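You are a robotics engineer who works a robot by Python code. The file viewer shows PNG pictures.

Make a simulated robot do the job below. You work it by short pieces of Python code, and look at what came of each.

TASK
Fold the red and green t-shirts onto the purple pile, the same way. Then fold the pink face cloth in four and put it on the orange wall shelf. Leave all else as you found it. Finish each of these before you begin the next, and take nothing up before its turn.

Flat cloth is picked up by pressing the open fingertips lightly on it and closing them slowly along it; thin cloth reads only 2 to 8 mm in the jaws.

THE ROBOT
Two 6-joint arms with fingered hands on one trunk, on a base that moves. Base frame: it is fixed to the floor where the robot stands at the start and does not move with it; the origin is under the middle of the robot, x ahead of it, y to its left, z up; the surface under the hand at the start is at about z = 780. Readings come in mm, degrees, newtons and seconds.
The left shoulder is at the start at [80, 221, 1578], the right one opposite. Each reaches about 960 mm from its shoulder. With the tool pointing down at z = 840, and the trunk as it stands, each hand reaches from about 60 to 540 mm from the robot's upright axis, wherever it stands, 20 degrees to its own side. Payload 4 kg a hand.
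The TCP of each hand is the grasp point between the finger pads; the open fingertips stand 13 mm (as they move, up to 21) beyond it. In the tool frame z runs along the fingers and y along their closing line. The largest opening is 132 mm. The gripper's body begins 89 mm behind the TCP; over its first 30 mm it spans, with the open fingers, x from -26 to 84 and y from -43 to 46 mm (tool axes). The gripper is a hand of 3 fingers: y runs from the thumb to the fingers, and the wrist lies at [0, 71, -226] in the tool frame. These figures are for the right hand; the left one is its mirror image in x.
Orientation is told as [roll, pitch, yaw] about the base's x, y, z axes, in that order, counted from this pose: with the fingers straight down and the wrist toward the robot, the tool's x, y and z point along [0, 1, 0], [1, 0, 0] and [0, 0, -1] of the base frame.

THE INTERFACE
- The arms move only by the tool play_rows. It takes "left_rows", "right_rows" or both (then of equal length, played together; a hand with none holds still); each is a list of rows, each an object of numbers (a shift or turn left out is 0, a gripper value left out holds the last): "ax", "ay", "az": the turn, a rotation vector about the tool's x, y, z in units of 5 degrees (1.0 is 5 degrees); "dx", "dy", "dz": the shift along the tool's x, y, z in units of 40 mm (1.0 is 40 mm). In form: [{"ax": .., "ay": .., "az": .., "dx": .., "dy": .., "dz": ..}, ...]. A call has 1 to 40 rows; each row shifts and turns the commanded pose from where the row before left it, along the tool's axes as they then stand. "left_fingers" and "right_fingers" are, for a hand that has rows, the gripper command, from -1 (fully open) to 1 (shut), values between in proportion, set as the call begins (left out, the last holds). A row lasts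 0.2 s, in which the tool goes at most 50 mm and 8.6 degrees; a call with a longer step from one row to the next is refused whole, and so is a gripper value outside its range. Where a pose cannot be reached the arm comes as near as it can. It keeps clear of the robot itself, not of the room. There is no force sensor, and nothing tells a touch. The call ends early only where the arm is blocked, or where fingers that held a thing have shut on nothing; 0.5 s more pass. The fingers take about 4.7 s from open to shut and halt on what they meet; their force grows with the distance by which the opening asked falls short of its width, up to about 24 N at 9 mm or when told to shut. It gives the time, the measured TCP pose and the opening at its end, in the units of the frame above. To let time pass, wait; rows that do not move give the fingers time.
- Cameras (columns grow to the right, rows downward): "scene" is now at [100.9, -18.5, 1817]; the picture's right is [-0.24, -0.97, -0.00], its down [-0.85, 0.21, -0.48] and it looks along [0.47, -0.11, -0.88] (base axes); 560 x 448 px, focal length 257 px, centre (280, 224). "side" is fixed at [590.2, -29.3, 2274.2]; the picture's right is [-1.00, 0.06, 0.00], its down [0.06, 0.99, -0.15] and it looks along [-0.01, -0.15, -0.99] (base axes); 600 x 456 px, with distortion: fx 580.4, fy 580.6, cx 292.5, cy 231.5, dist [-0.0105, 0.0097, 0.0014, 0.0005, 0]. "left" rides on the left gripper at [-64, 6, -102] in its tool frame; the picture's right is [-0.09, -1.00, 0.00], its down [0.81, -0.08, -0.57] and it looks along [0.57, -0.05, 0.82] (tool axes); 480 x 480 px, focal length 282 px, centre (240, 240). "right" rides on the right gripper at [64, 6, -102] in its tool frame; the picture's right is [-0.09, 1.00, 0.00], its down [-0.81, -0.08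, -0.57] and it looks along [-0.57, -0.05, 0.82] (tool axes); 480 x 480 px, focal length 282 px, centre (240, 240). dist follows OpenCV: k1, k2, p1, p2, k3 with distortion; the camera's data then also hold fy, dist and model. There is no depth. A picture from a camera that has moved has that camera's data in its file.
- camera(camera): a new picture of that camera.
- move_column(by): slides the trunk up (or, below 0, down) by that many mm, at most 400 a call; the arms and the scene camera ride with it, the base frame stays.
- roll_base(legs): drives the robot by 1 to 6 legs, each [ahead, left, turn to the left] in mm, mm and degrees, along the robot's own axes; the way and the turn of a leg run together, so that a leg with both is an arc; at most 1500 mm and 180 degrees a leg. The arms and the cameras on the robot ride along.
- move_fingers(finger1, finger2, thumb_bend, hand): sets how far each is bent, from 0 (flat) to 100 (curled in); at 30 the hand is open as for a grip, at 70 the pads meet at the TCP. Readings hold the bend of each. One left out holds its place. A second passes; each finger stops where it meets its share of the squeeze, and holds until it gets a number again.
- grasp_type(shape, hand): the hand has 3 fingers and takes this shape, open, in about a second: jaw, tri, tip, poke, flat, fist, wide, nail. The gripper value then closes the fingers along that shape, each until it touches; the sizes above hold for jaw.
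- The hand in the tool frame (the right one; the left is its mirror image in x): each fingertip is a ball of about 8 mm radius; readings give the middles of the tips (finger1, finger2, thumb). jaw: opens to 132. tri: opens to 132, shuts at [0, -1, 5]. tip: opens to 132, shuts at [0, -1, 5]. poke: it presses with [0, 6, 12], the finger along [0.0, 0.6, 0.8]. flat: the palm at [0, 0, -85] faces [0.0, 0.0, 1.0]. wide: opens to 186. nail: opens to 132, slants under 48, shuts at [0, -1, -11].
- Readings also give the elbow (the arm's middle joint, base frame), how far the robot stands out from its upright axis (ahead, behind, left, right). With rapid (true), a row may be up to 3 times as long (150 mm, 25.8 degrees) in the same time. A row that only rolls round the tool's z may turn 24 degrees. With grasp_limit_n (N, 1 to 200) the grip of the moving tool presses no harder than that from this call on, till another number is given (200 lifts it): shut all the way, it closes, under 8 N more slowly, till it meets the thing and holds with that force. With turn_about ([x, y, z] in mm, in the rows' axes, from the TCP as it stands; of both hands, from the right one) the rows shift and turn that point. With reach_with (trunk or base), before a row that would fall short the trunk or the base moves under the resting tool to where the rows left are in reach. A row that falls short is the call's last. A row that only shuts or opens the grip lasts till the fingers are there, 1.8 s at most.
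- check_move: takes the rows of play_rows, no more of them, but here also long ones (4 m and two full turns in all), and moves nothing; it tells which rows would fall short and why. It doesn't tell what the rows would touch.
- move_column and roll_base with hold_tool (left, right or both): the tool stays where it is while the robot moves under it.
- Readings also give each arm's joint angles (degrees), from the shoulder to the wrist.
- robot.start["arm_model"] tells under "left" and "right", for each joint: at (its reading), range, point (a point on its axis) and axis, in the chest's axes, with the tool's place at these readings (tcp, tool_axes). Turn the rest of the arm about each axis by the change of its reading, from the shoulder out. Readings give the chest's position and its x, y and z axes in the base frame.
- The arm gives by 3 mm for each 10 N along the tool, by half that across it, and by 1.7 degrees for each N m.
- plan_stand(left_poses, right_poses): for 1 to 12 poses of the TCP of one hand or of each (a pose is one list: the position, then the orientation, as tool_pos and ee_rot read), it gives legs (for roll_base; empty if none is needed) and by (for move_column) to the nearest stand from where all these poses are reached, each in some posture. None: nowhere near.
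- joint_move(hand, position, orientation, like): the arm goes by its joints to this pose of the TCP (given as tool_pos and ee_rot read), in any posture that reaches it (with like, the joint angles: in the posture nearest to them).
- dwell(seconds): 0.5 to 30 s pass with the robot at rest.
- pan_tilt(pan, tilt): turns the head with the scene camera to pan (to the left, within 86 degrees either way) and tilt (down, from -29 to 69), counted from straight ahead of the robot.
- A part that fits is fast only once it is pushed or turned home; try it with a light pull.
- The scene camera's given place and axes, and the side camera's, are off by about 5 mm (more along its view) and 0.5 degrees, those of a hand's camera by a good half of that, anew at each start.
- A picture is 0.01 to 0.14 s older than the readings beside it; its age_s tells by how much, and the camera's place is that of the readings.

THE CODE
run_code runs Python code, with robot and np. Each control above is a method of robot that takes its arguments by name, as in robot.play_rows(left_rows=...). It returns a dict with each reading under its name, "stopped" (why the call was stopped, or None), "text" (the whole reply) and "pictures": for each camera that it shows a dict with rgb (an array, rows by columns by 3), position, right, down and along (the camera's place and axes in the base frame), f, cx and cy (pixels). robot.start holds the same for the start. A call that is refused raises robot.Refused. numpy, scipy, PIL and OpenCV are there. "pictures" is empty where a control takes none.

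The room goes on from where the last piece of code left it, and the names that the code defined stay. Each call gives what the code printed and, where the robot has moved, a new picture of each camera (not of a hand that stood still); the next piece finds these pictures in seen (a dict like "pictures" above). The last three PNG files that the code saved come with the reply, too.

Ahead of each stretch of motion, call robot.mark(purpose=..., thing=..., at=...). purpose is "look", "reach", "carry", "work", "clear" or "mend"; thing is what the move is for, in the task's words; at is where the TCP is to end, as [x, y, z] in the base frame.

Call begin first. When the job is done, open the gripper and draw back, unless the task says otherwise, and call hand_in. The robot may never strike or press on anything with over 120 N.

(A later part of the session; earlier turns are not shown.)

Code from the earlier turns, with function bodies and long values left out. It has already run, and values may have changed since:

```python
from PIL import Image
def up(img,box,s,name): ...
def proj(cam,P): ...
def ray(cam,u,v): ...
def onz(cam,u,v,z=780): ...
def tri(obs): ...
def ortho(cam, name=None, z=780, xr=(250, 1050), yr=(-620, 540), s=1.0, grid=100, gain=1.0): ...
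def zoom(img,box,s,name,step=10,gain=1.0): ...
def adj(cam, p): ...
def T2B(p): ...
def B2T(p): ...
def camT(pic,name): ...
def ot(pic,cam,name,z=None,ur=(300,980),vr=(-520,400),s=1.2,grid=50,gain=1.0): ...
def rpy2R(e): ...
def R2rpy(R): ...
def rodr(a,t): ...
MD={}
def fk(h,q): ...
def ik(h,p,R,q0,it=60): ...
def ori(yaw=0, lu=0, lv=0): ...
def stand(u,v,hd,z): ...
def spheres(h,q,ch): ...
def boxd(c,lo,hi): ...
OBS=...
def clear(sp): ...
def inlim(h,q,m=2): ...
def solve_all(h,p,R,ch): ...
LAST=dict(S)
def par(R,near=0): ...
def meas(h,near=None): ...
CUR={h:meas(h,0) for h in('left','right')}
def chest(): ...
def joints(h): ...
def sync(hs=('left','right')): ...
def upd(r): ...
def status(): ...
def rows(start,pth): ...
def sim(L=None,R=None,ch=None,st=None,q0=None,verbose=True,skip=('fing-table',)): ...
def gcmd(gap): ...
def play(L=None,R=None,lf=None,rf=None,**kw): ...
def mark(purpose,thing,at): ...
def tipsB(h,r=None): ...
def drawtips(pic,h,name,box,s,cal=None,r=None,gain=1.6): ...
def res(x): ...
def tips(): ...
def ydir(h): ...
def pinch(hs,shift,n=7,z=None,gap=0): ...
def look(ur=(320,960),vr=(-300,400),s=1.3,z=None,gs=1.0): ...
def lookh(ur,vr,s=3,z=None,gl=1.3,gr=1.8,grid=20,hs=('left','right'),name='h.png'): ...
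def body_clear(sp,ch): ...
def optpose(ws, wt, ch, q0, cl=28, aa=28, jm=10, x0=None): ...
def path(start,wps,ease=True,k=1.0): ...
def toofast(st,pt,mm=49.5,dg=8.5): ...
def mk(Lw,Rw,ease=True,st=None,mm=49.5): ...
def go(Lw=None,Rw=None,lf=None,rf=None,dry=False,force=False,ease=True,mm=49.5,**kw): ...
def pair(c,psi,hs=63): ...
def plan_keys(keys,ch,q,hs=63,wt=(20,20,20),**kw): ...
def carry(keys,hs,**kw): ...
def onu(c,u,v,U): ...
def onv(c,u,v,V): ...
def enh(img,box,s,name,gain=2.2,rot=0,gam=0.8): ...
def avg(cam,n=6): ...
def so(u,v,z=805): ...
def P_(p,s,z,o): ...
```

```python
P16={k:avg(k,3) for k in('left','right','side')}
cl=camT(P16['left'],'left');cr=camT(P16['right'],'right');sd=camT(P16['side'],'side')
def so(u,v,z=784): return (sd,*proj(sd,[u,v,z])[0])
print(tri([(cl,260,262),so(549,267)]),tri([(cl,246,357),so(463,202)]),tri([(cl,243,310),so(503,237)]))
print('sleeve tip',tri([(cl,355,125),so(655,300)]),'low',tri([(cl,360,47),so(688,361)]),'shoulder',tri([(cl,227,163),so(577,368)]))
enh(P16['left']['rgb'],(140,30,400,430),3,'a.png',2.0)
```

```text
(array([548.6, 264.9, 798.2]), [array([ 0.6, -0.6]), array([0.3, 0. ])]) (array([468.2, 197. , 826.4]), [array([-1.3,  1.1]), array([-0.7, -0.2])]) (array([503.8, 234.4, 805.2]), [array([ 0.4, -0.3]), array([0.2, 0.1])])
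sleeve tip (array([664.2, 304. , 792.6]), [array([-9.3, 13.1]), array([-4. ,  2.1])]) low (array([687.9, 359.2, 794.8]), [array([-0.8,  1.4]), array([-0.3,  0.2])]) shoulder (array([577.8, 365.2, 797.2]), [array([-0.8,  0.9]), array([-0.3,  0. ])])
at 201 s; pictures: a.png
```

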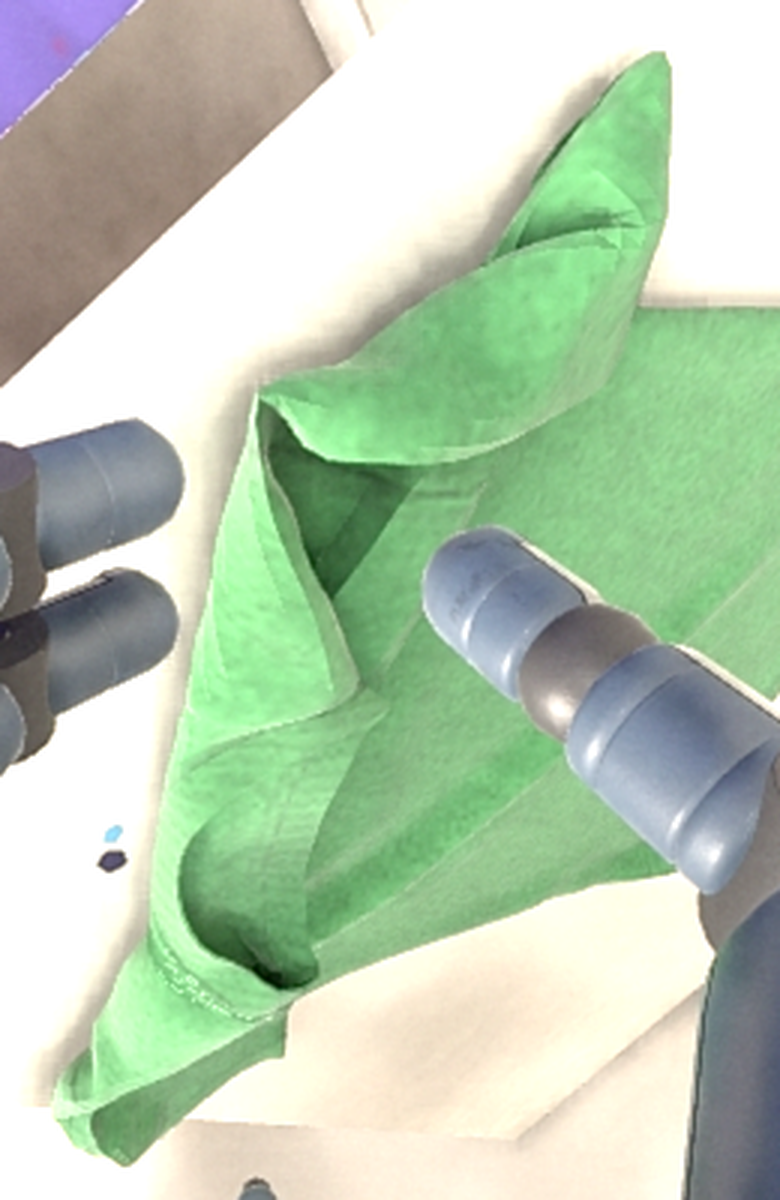

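```python
mark('reach','green t-shirt',[526,259,803])
Lw=[(7,[532,262,855,137,-5,4]),(4,[526,259,804,137,-9,8])];Rw=[(7,[540,20,880,-62,6,0]),(4,[598,-42,865,-52,8,-4])]
go(Lw,Rw,lf=gcmd(32),rf=gcmd(34));status()
pinch(['left'],8,n=6,z=804);tips()
mark('work','green t-shirt',[462,320,803])
go([(4,[497,288,845,137,5,-5]),(5,[463,320,804,137,24,-22])],None);status()
look(s=1.3,ur=(300,900),vr=(-150,450),gs=1.5)
```

```text
left step 26 mm 6.9 deg; ikerr 0.1; joint margin 25 (j4 row 0); clear (81, 'palm-table', 10) dq 9.0 q end [  6. -10. 107.  21. -78. 130.]
right step 44 mm 3.7 deg; ikerr 0.2; joint margin 4 (j4 row 10); clear (90, 'wrist-shelf', 10) dq 8.0 q end [ -16.    8.   97.   33. -111.   77.]
arm-arm (83, 'fore-palm', 0)
left [526.2 257.8 804.1 137.2  -9.3   8.1] err [ 0.2 -1.2  0.1  0.2 -0.3  0.1] gap 32.9 q [  6. -11. 107.  21. -78. 130.]
right [598.9 -41.6 864.  -51.9   8.1  -4.2] err [ 0.9  0.4 -1.   0.1  0.1 -0.2] gap 35.5 q [ -16.    7.   97.   33. -111.   77.]
t 204.0 chest [ 122.   20. 1414.] base [118.  24.] 0.0
left step 2 mm 0.0 deg; ikerr 0.0; joint margin 36 (j4 row 4); clear (81, 'palm-table', 0) dq 0.0 q end [  7. -11. 107.  22. -79. 129.]
arm-arm (195, 'palm-cam', 0)
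left [[-12.2, 4.2, 6.5], [11.7, 4.0, 5.5], [-0.2, -7.4, 5.1]] [71.0, 71.0, 70.0]
right [[11.8, 25.6, 5.1], [-12.4, 25.2, 4.9], [-1.1, -26.4, 4.0]] [59.0, 60.0, 59.0]
left step 18 mm 6.7 deg; ikerr 0.1; joint margin 19 (j4 row 8); clear (67, 'palm-table', 8) dq 9.0 q end [ 56. -20. 101.  71. -96.  78.]
arm-arm (206, 'palm-cam', 0)
left [463.3 318.1 804.2 137.1  24.  -21.9] err [ 0.3 -1.9  0.2  0.1 -0.   0.1] gap 0.0 q [ 57. -20. 101.  71. -96.  78.]
right [598.8 -41.3 863.9 -52.    8.1  -4.2] err [ 0.8  0.7 -1.1 -0.   0.1 -0.2] gap 35.5 q [ -16.    7.   97.   33. -111.   77.]
t 209.1 chest [ 121.   21. 1414.] base [118.  24.] 0.0
at 209 s; pictures: scene, right, left, side, o.png
```

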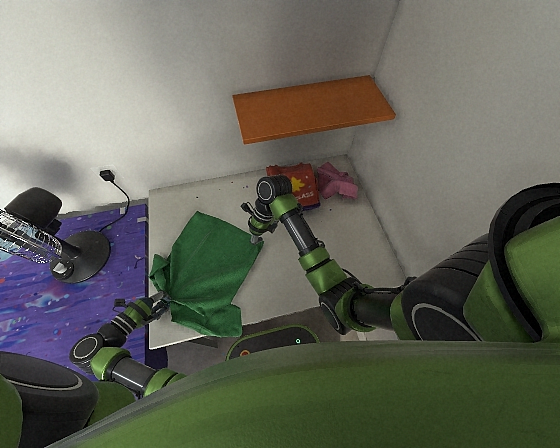

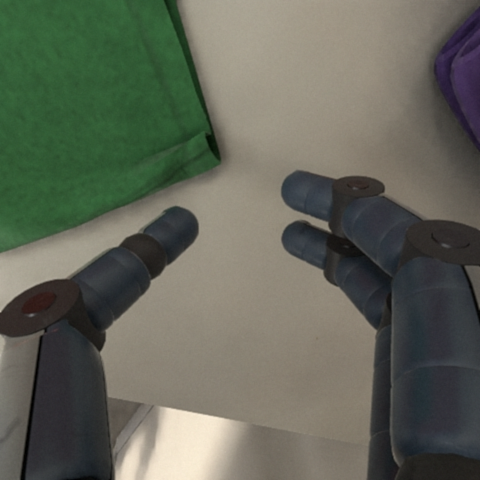

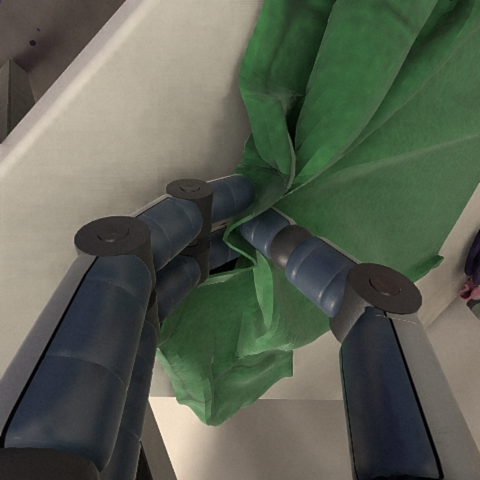

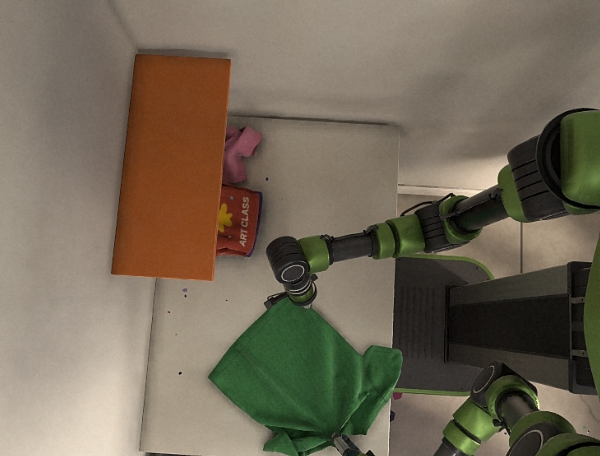

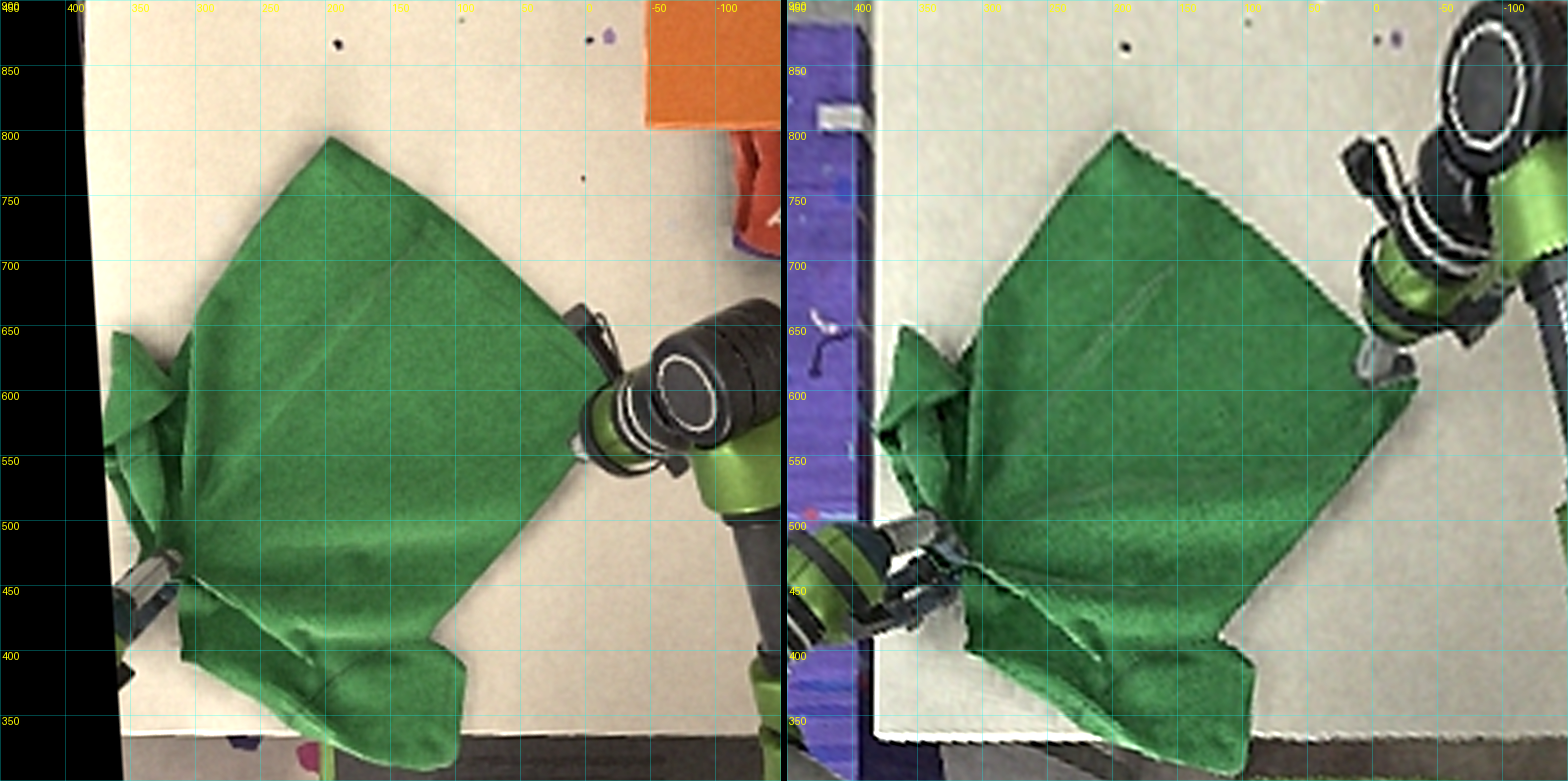

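```python
status()
look((280,980),(-500,450),1.3,785,50)
import inspect
```

```text
left [463.3 318.1 804.2 137.1  24.  -21.9] err [ 0.3 -1.9  0.2  0.1 -0.   0.1] gap 0.0 q [ 57. -20. 101.  71. -96.  78.]
right [598.8 -41.3 863.9 -52.    8.1  -4.2] err [ 0.8  0.7 -1.1 -0.   0.1 -0.2] gap 35.5 q [ -16.    7.   97.   33. -111.   77.]
t 209.1 chest [ 121.   21. 1414.] base [118.  24.] 0.0
at 209 s; pictures: none, as the robot has not moved
```

```python
look((280,980),(-500,450),1.0,785,1.0)
for c in ['side','scene']:
    Image.fromarray(robot.camera(camera=c)['pictures'][c]['rgb']).resize((1200,912) if c=='side' else (1120,896),Image.LANCZOS).save(c+'.png')
print(OBS); print(CUR)
```

```text
{'shelf': ([751, -484, 1128], [960, -25, 1151]), 'back': ([949, -600, 0], [1100, 2000, 3000]), 'rwall': ([-2000, -700, 0], [1100, -497, 3000]), 'table': ([334, -493, 755], [952, 384, 781]), 'brk0a': ([925, -100, 1033], [950, -76, 1130]), 'brk0b': ([893, -95, 1090], [950, -81, 1130]), 'brk0c': ([780, -100, 1122], [950, -76, 1130]), 'brk1a': ([925, -432, 1033], [950, -408, 1130]), 'brk1b': ([893, -427, 1090], [950, -413, 1130]), 'brk1c': ([780, -432, 1122], [950, -408, 1130])}
{'left': array([463., 320., 804., 137.,  24., -22.]), 'right': array([598., -42., 865., -52.,   8.,  -4.])}
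at 209 s; pictures: o.png, side.png, scene.png
```

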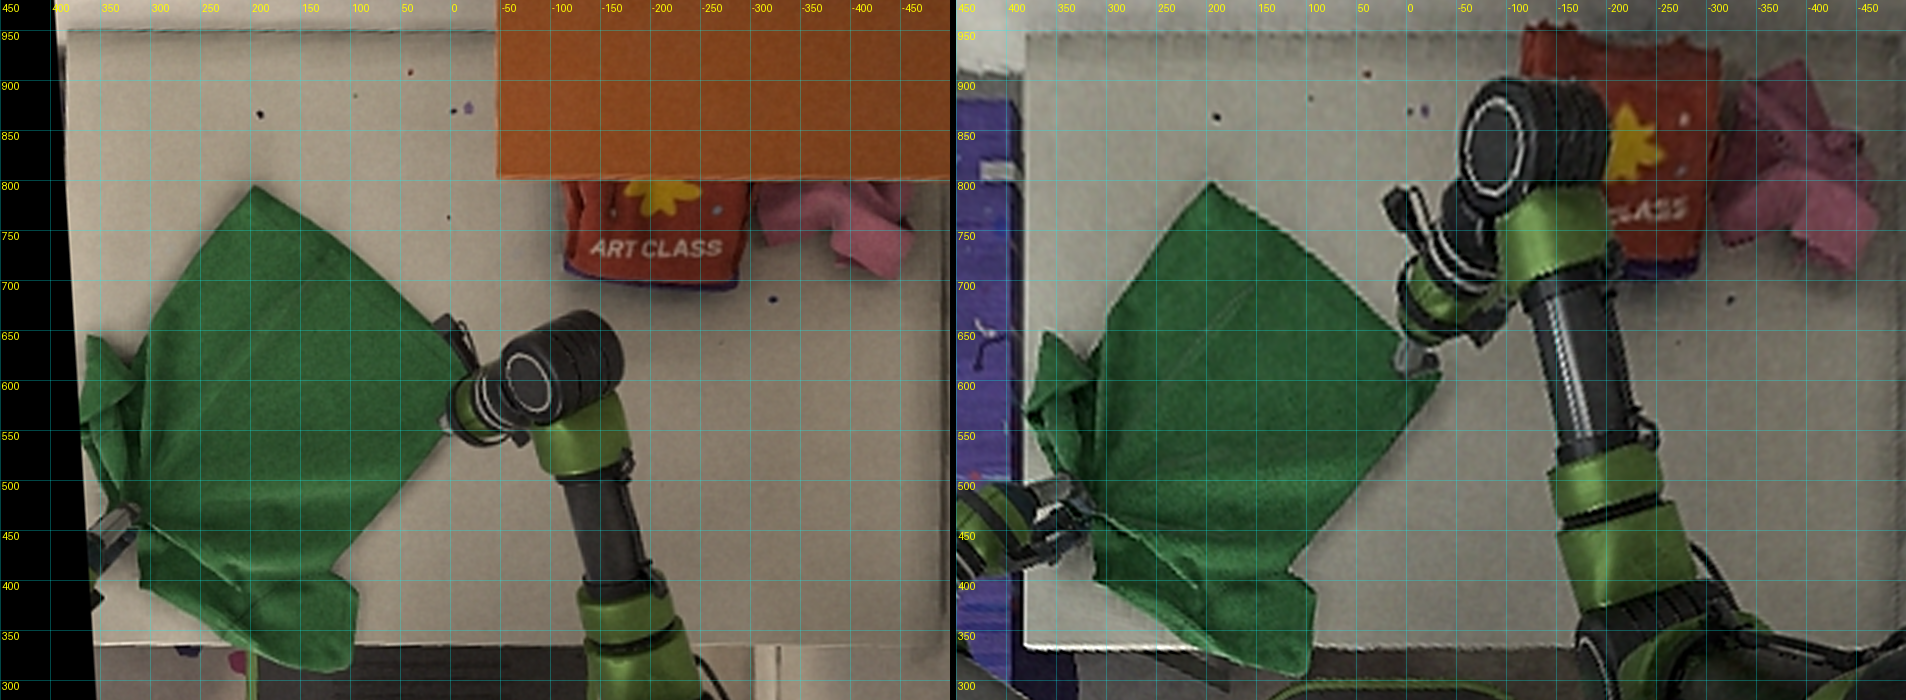

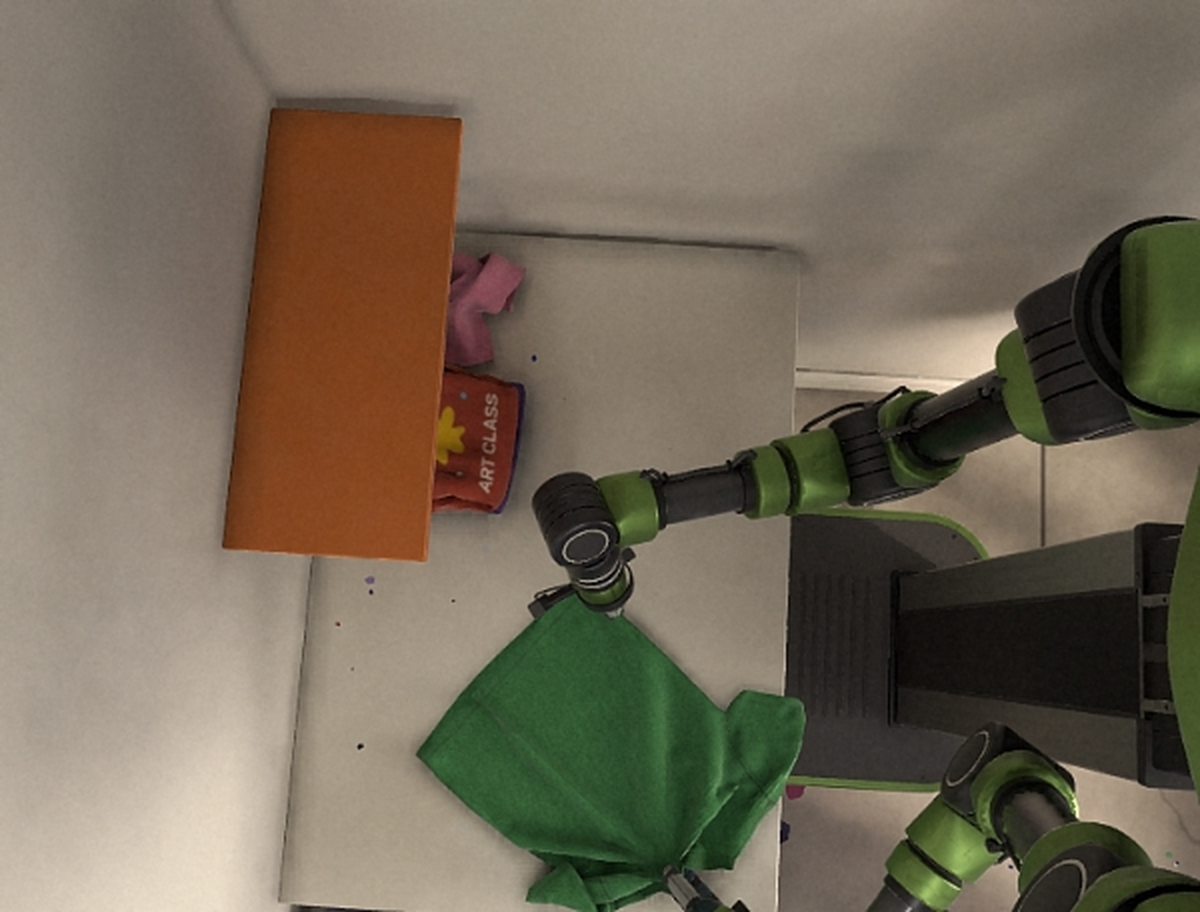

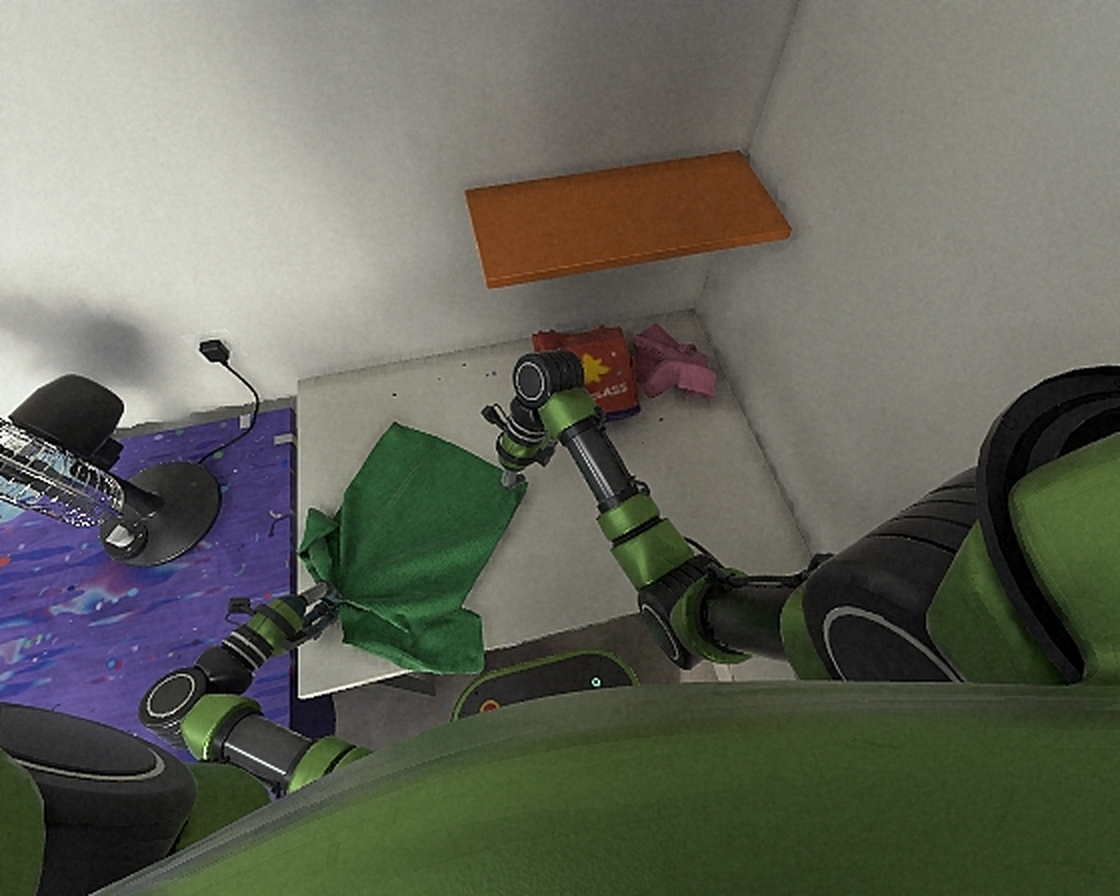

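```python
look((290,700),(60,400),2.6,790,1.4)
I=Image.new('RGB',(1920,960))
for i,c in enumerate(['left','right']):
    a=robot.camera(camera=c)['pictures'][c]['rgb']
    I.paste(Image.fromarray(np.clip(a*(1.3 if c=='left' else 1.8),0,255).astype('uint8')).resize((960,960),Image.LANCZOS),(960*i,0))
I.save('h.png')
```

```text
at 209 s; pictures: o.png, h.png
```

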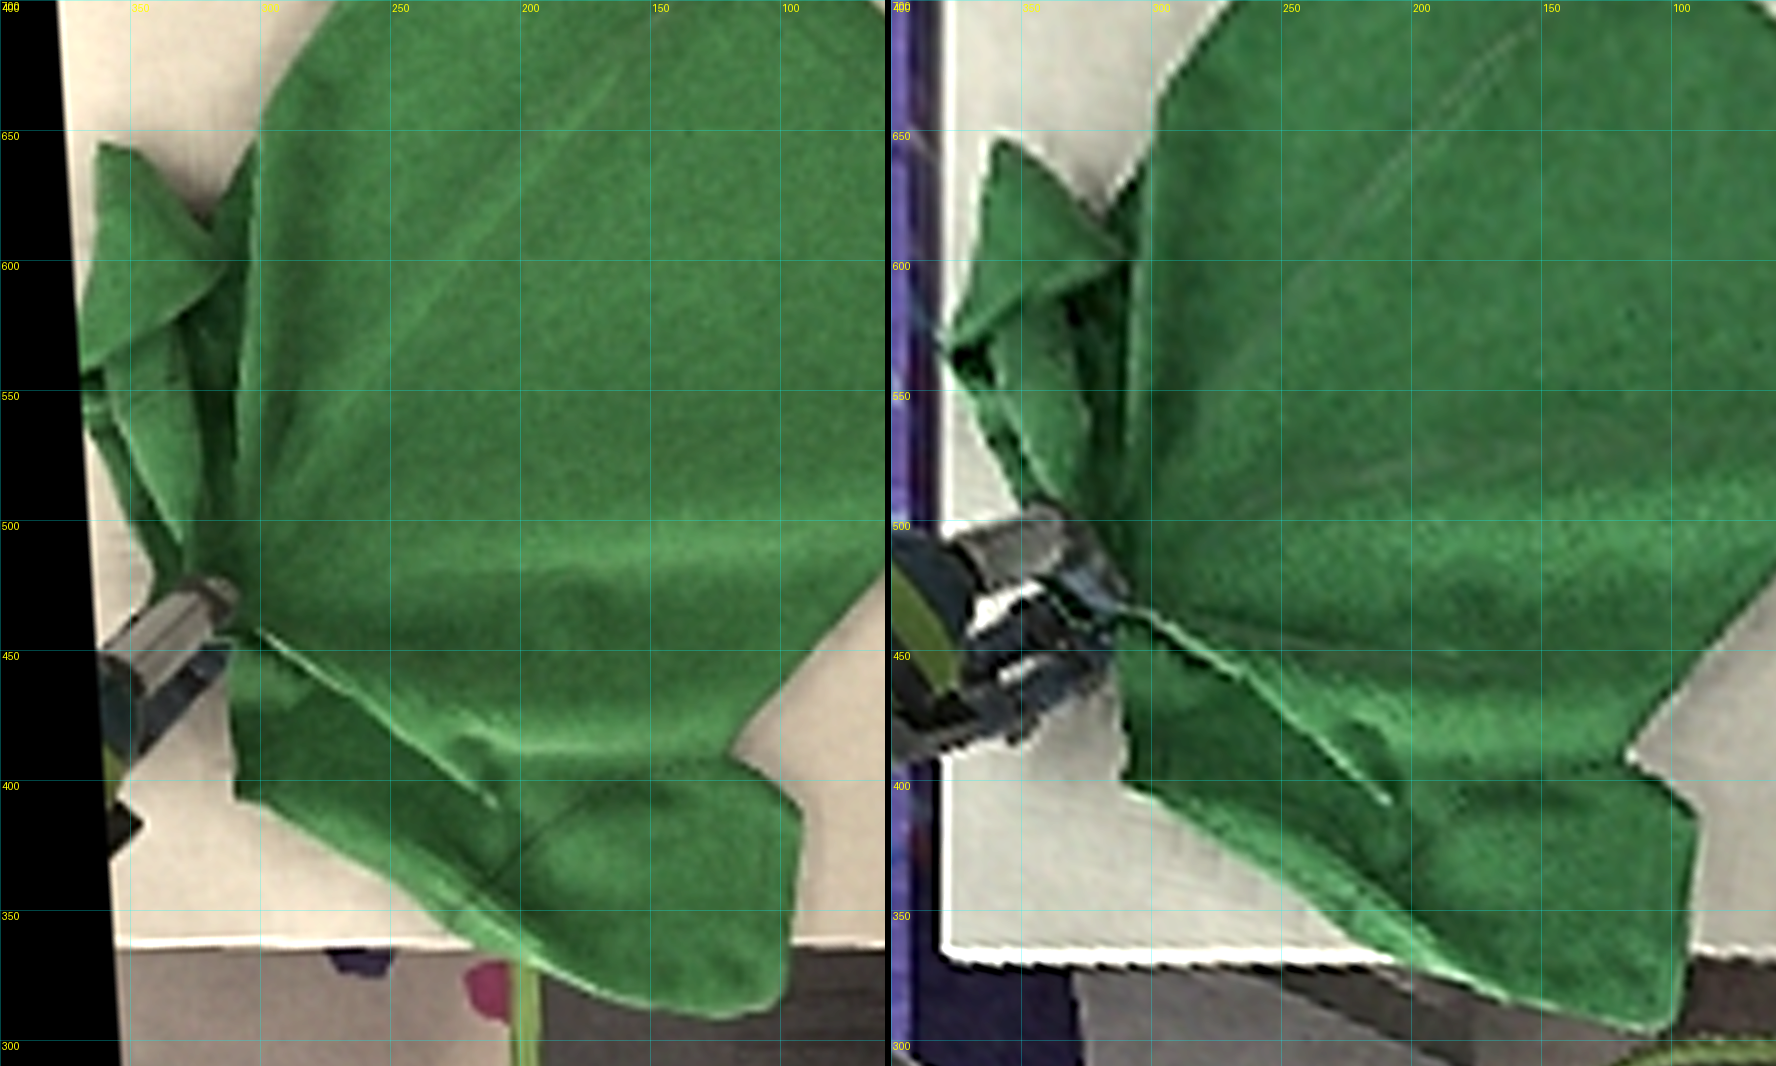

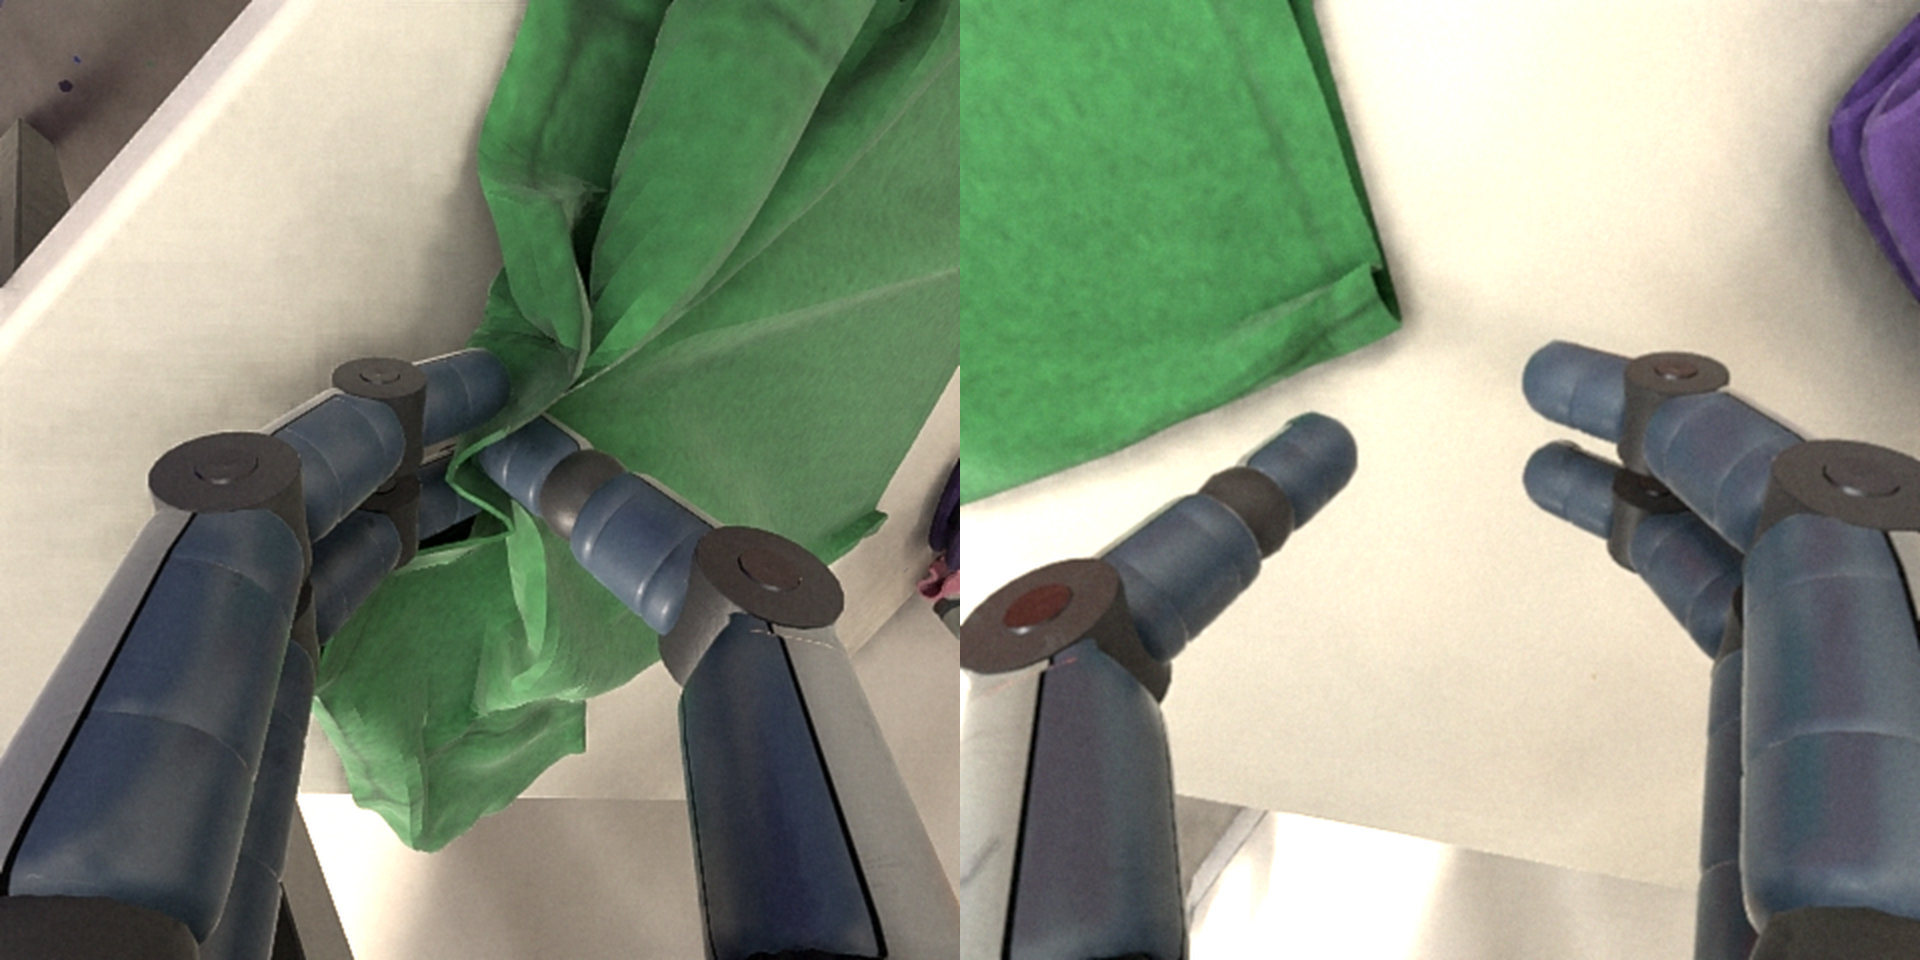

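```python
mark('clear','green t-shirt',[560,325,900])
Lw=[(5,[463,320,806,137,24,-22]),(3,[456,328,835,137,22,-20]),(6,[560,325,900,137,12,-8])]
print(go(Lw,None,dry=True))
go(Lw,None,lf=gcmd(34));status()
look((280,860),(-80,420),1.8,788,1.3)
```

```text
left step 29 mm 3.6 deg; ikerr 0.1; joint margin 17 (j4 row 7); clear (67, 'palm-table', 0) dq 7.0 q end [ 31. -10. 117.  51. -86. 111.]
arm-arm (238, 'upper-upper', 7)
True
left step 29 mm 3.6 deg; ikerr 0.1; joint margin 17 (j4 row 7); clear (67, 'palm-table', 0) dq 7.0 q end [ 31. -10. 117.  51. -86. 111.]
arm-arm (238, 'upper-upper', 7)
left [559.7 324.5 899.4 137.5  11.9  -8.1] err [-0.3 -0.5 -0.6  0.5 -0.1 -0.1] gap 35.1 q [ 32. -10. 117.  51. -86. 111.]
right [598.8 -41.1 864.  -52.    8.1  -4.2] err [ 0.8  0.9 -1.  -0.   0.1 -0.2] gap 35.5 q [ -16.    7.   98.   33. -111.   77.]
t 213.0 chest [ 122.   21. 1414.] base [118.  24.] 0.0
at 213 s; pictures: scene, left, side, o.png
```

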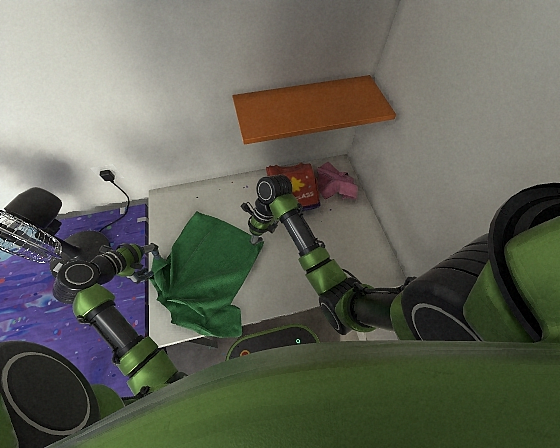

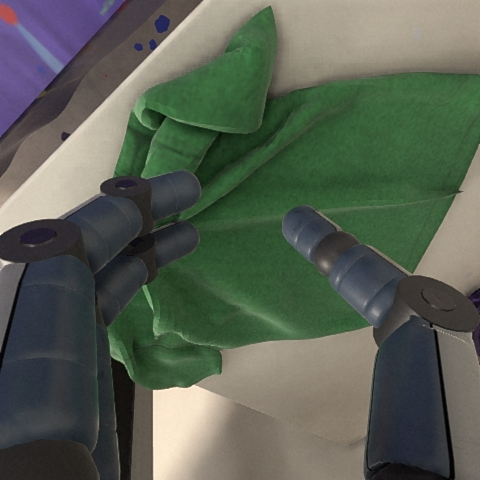

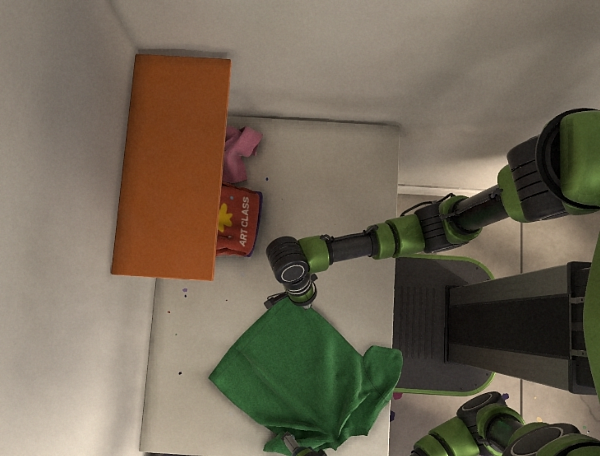

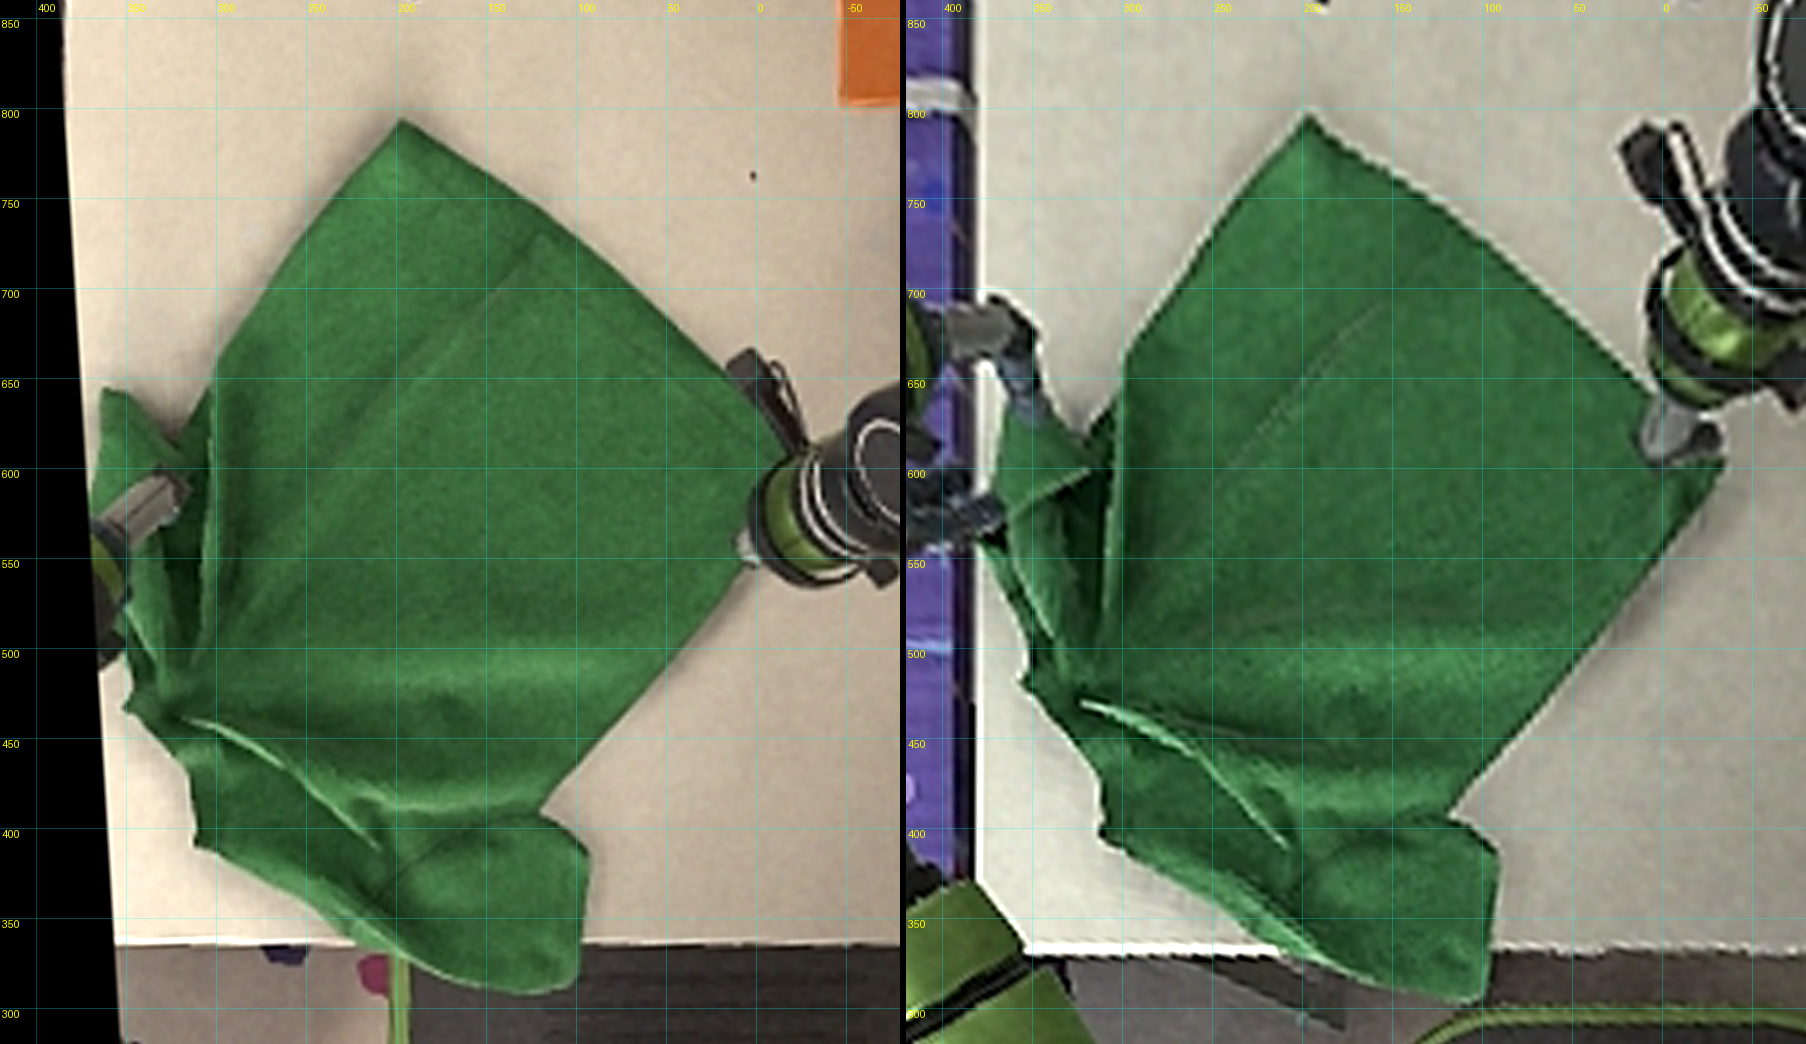

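```python
pl=avg('left',8);enh(pl['rgb'],(80,0,480,400),3,'l.png',1.6)
ps=avg('side',10);ot(ps,'side','s.png',786,(290,820),(-60,380),2.2,50,1.6)
lookh((520,840),(100,400),3,z=788,hs=('left',))
```

```text
at 213 s; pictures: l.png, s.png, h.png
```

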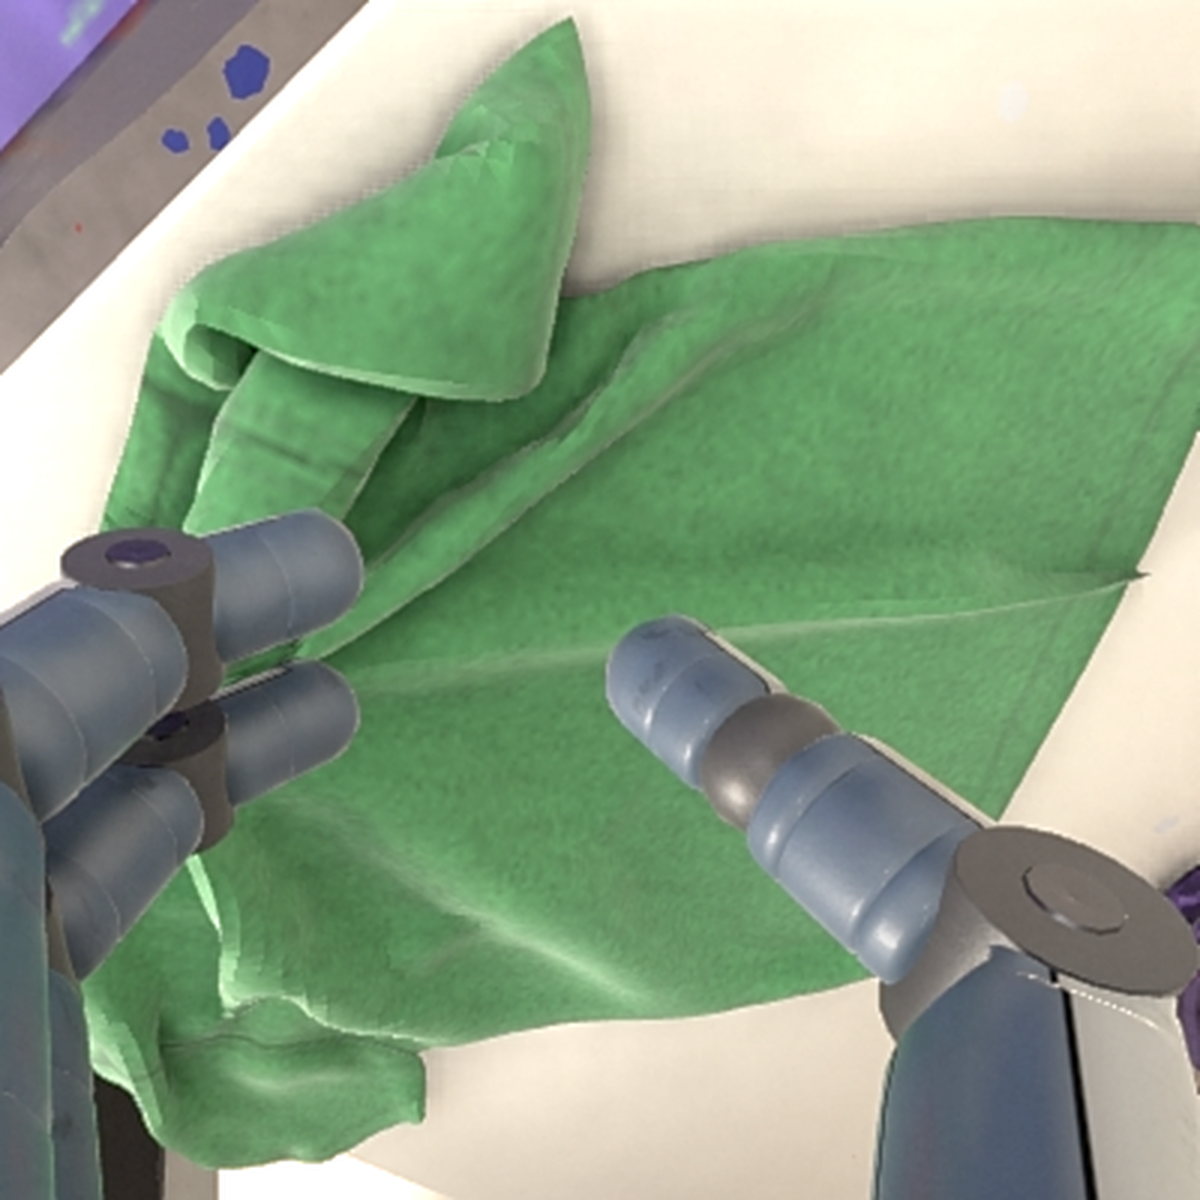

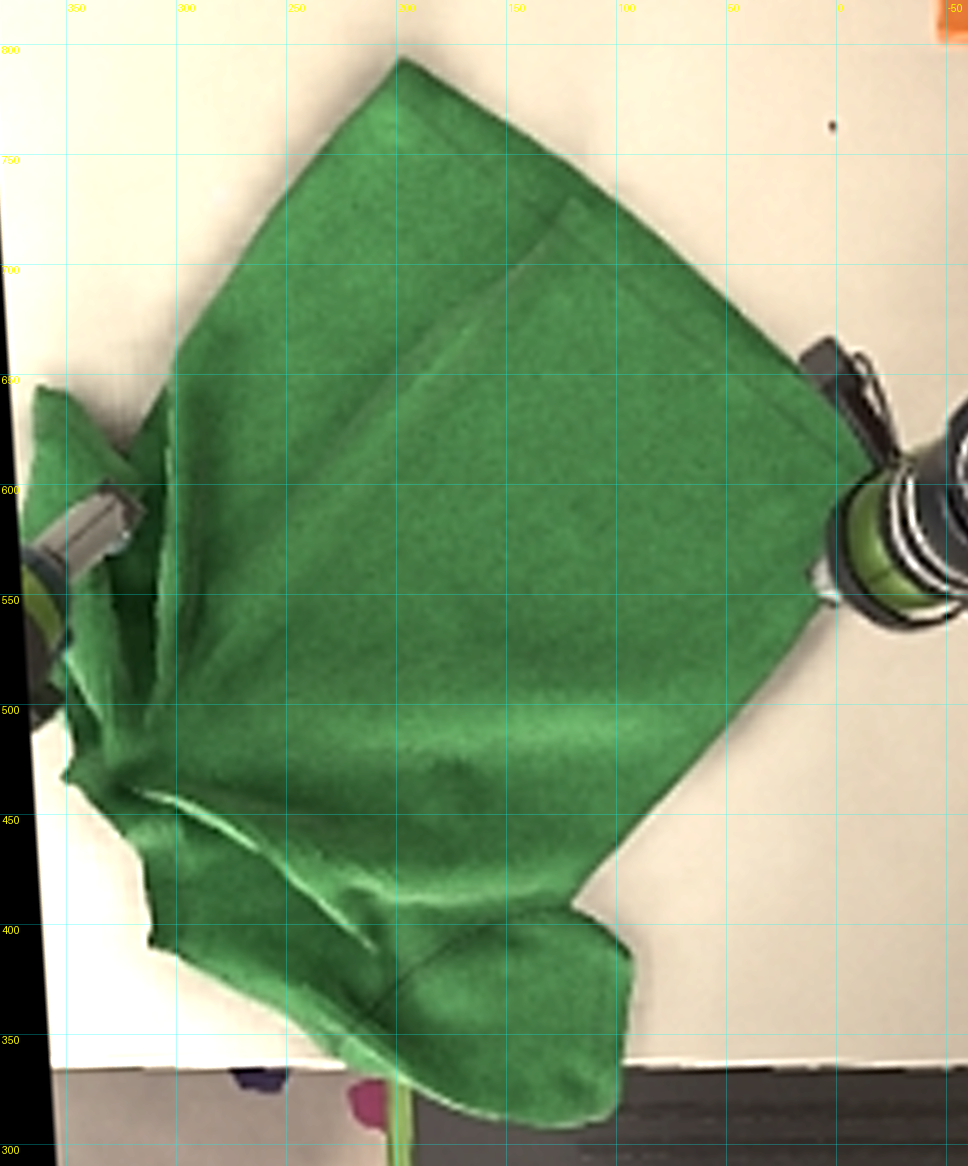

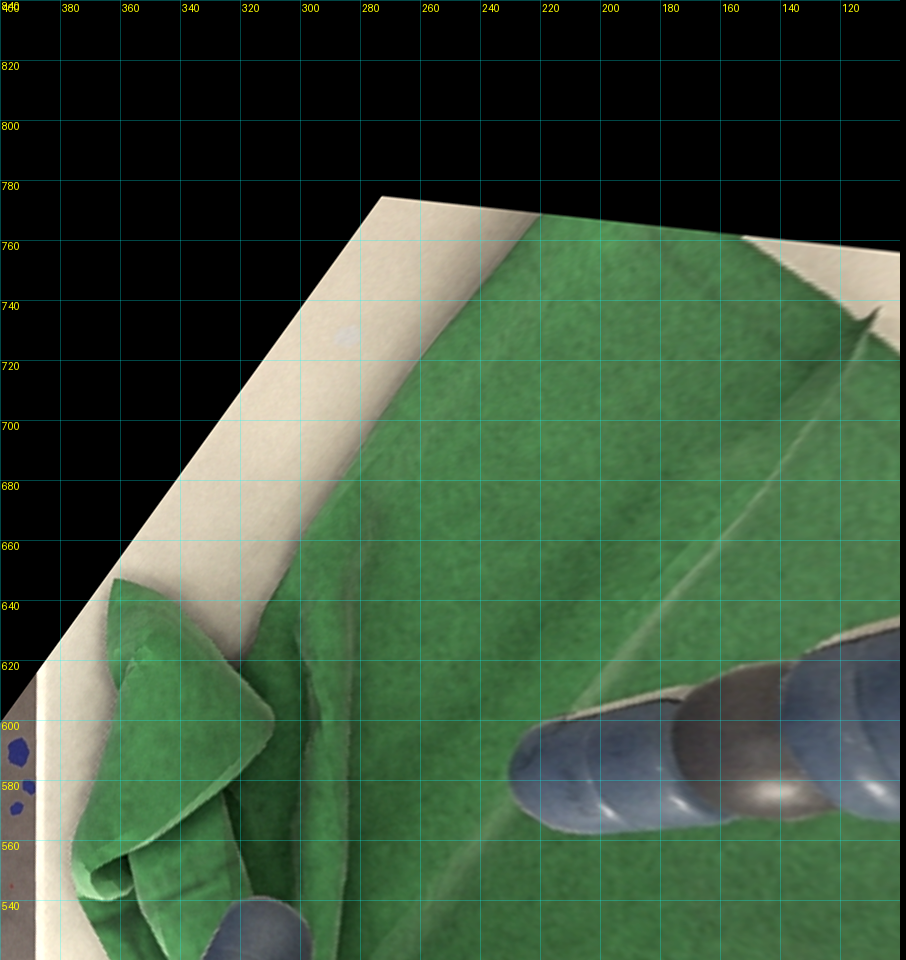

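```python
import linecache
fn=go.__code__.co_filename;print(fn,pinch.__code__.co_filename,carry.__code__.co_filename)
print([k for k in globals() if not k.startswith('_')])
print(MD['left']['rng'],MD['right']['rng'])
```

```text
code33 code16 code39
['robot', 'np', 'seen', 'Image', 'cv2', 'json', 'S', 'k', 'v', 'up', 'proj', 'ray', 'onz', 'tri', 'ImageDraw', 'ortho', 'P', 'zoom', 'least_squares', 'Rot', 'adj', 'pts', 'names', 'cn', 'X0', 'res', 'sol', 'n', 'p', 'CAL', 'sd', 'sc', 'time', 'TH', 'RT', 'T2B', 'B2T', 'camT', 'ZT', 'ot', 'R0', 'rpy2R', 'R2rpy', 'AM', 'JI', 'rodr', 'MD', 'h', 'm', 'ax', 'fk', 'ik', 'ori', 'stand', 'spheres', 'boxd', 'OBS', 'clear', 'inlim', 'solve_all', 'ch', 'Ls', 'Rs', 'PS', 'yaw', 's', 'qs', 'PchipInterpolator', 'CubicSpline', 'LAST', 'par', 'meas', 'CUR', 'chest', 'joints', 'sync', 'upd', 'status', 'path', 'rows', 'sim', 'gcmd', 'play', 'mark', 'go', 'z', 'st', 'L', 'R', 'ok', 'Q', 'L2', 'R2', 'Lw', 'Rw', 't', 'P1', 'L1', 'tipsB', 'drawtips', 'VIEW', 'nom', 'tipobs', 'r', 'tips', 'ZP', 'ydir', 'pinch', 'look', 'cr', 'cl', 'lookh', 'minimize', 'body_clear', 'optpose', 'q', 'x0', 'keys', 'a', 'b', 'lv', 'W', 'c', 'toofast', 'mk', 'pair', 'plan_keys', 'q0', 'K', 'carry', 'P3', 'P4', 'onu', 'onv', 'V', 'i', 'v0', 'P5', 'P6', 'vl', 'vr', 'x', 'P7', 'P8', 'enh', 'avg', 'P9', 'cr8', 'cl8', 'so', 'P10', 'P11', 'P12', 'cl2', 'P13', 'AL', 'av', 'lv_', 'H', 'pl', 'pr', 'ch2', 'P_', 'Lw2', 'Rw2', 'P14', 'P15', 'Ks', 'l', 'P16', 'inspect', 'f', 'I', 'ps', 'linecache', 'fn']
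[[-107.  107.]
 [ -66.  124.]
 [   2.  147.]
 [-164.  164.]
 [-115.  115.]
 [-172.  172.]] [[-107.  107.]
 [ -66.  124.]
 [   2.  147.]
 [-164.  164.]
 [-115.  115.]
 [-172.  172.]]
at 213 s; pictures: none, as the robot has not moved
```

```python
look((-400,1000),(-600,900),0.6,5,1.4)
print({k:LAST[k] for k in LAST if 'stands' in k or 'out' in k or 'column' in k or 'trunk' in k})
print(list(LAST.keys()))
ch=chest();print(ch[0]+ch[1]@fk('left',joints('left'))[2][1])
```

```text
{'trunk travel left (down, up)': [-667.0, 173.0], 'stands out': [550.0, 290.0, 450.0, 310.0], "left joints allow a turn about the tool's z of": [40.0, -50.0], "right joints allow a turn about the tool's z of": [90.0, 0.0], 'left hand out of reach, approached as far as the arm can': "row 1 (row 1: the arm would meet the robot's body; short by 48.0 mm and 0.0 degrees)"}
['stopped', 'text', 't', 'left_tool_pos', 'left_ee_rot', 'left_finger_gap', 'left_shape', 'left_bend', 'left_fingertips', 'left_joint angles', 'left_elbow', 'right_tool_pos', 'right_ee_rot', 'right_finger_gap', 'right_shape', 'right_bend', 'right_fingertips', 'right_joint angles', 'right_elbow', 'trunk travel left (down, up)', 'robot x, y, heading', 'stands out', 'chest position', 'chest axes', 'head pan, tilt', 'pictures', 'arm_model', "left joints allow a turn about the tool's z of", "right joints allow a turn about the tool's z of", 'left hand out of reach, approached as far as the arm can', 'stopped in row 5 (left hand)']
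[ 197.5  243.6 1414.4]
at 213 s; pictures: o.png
```

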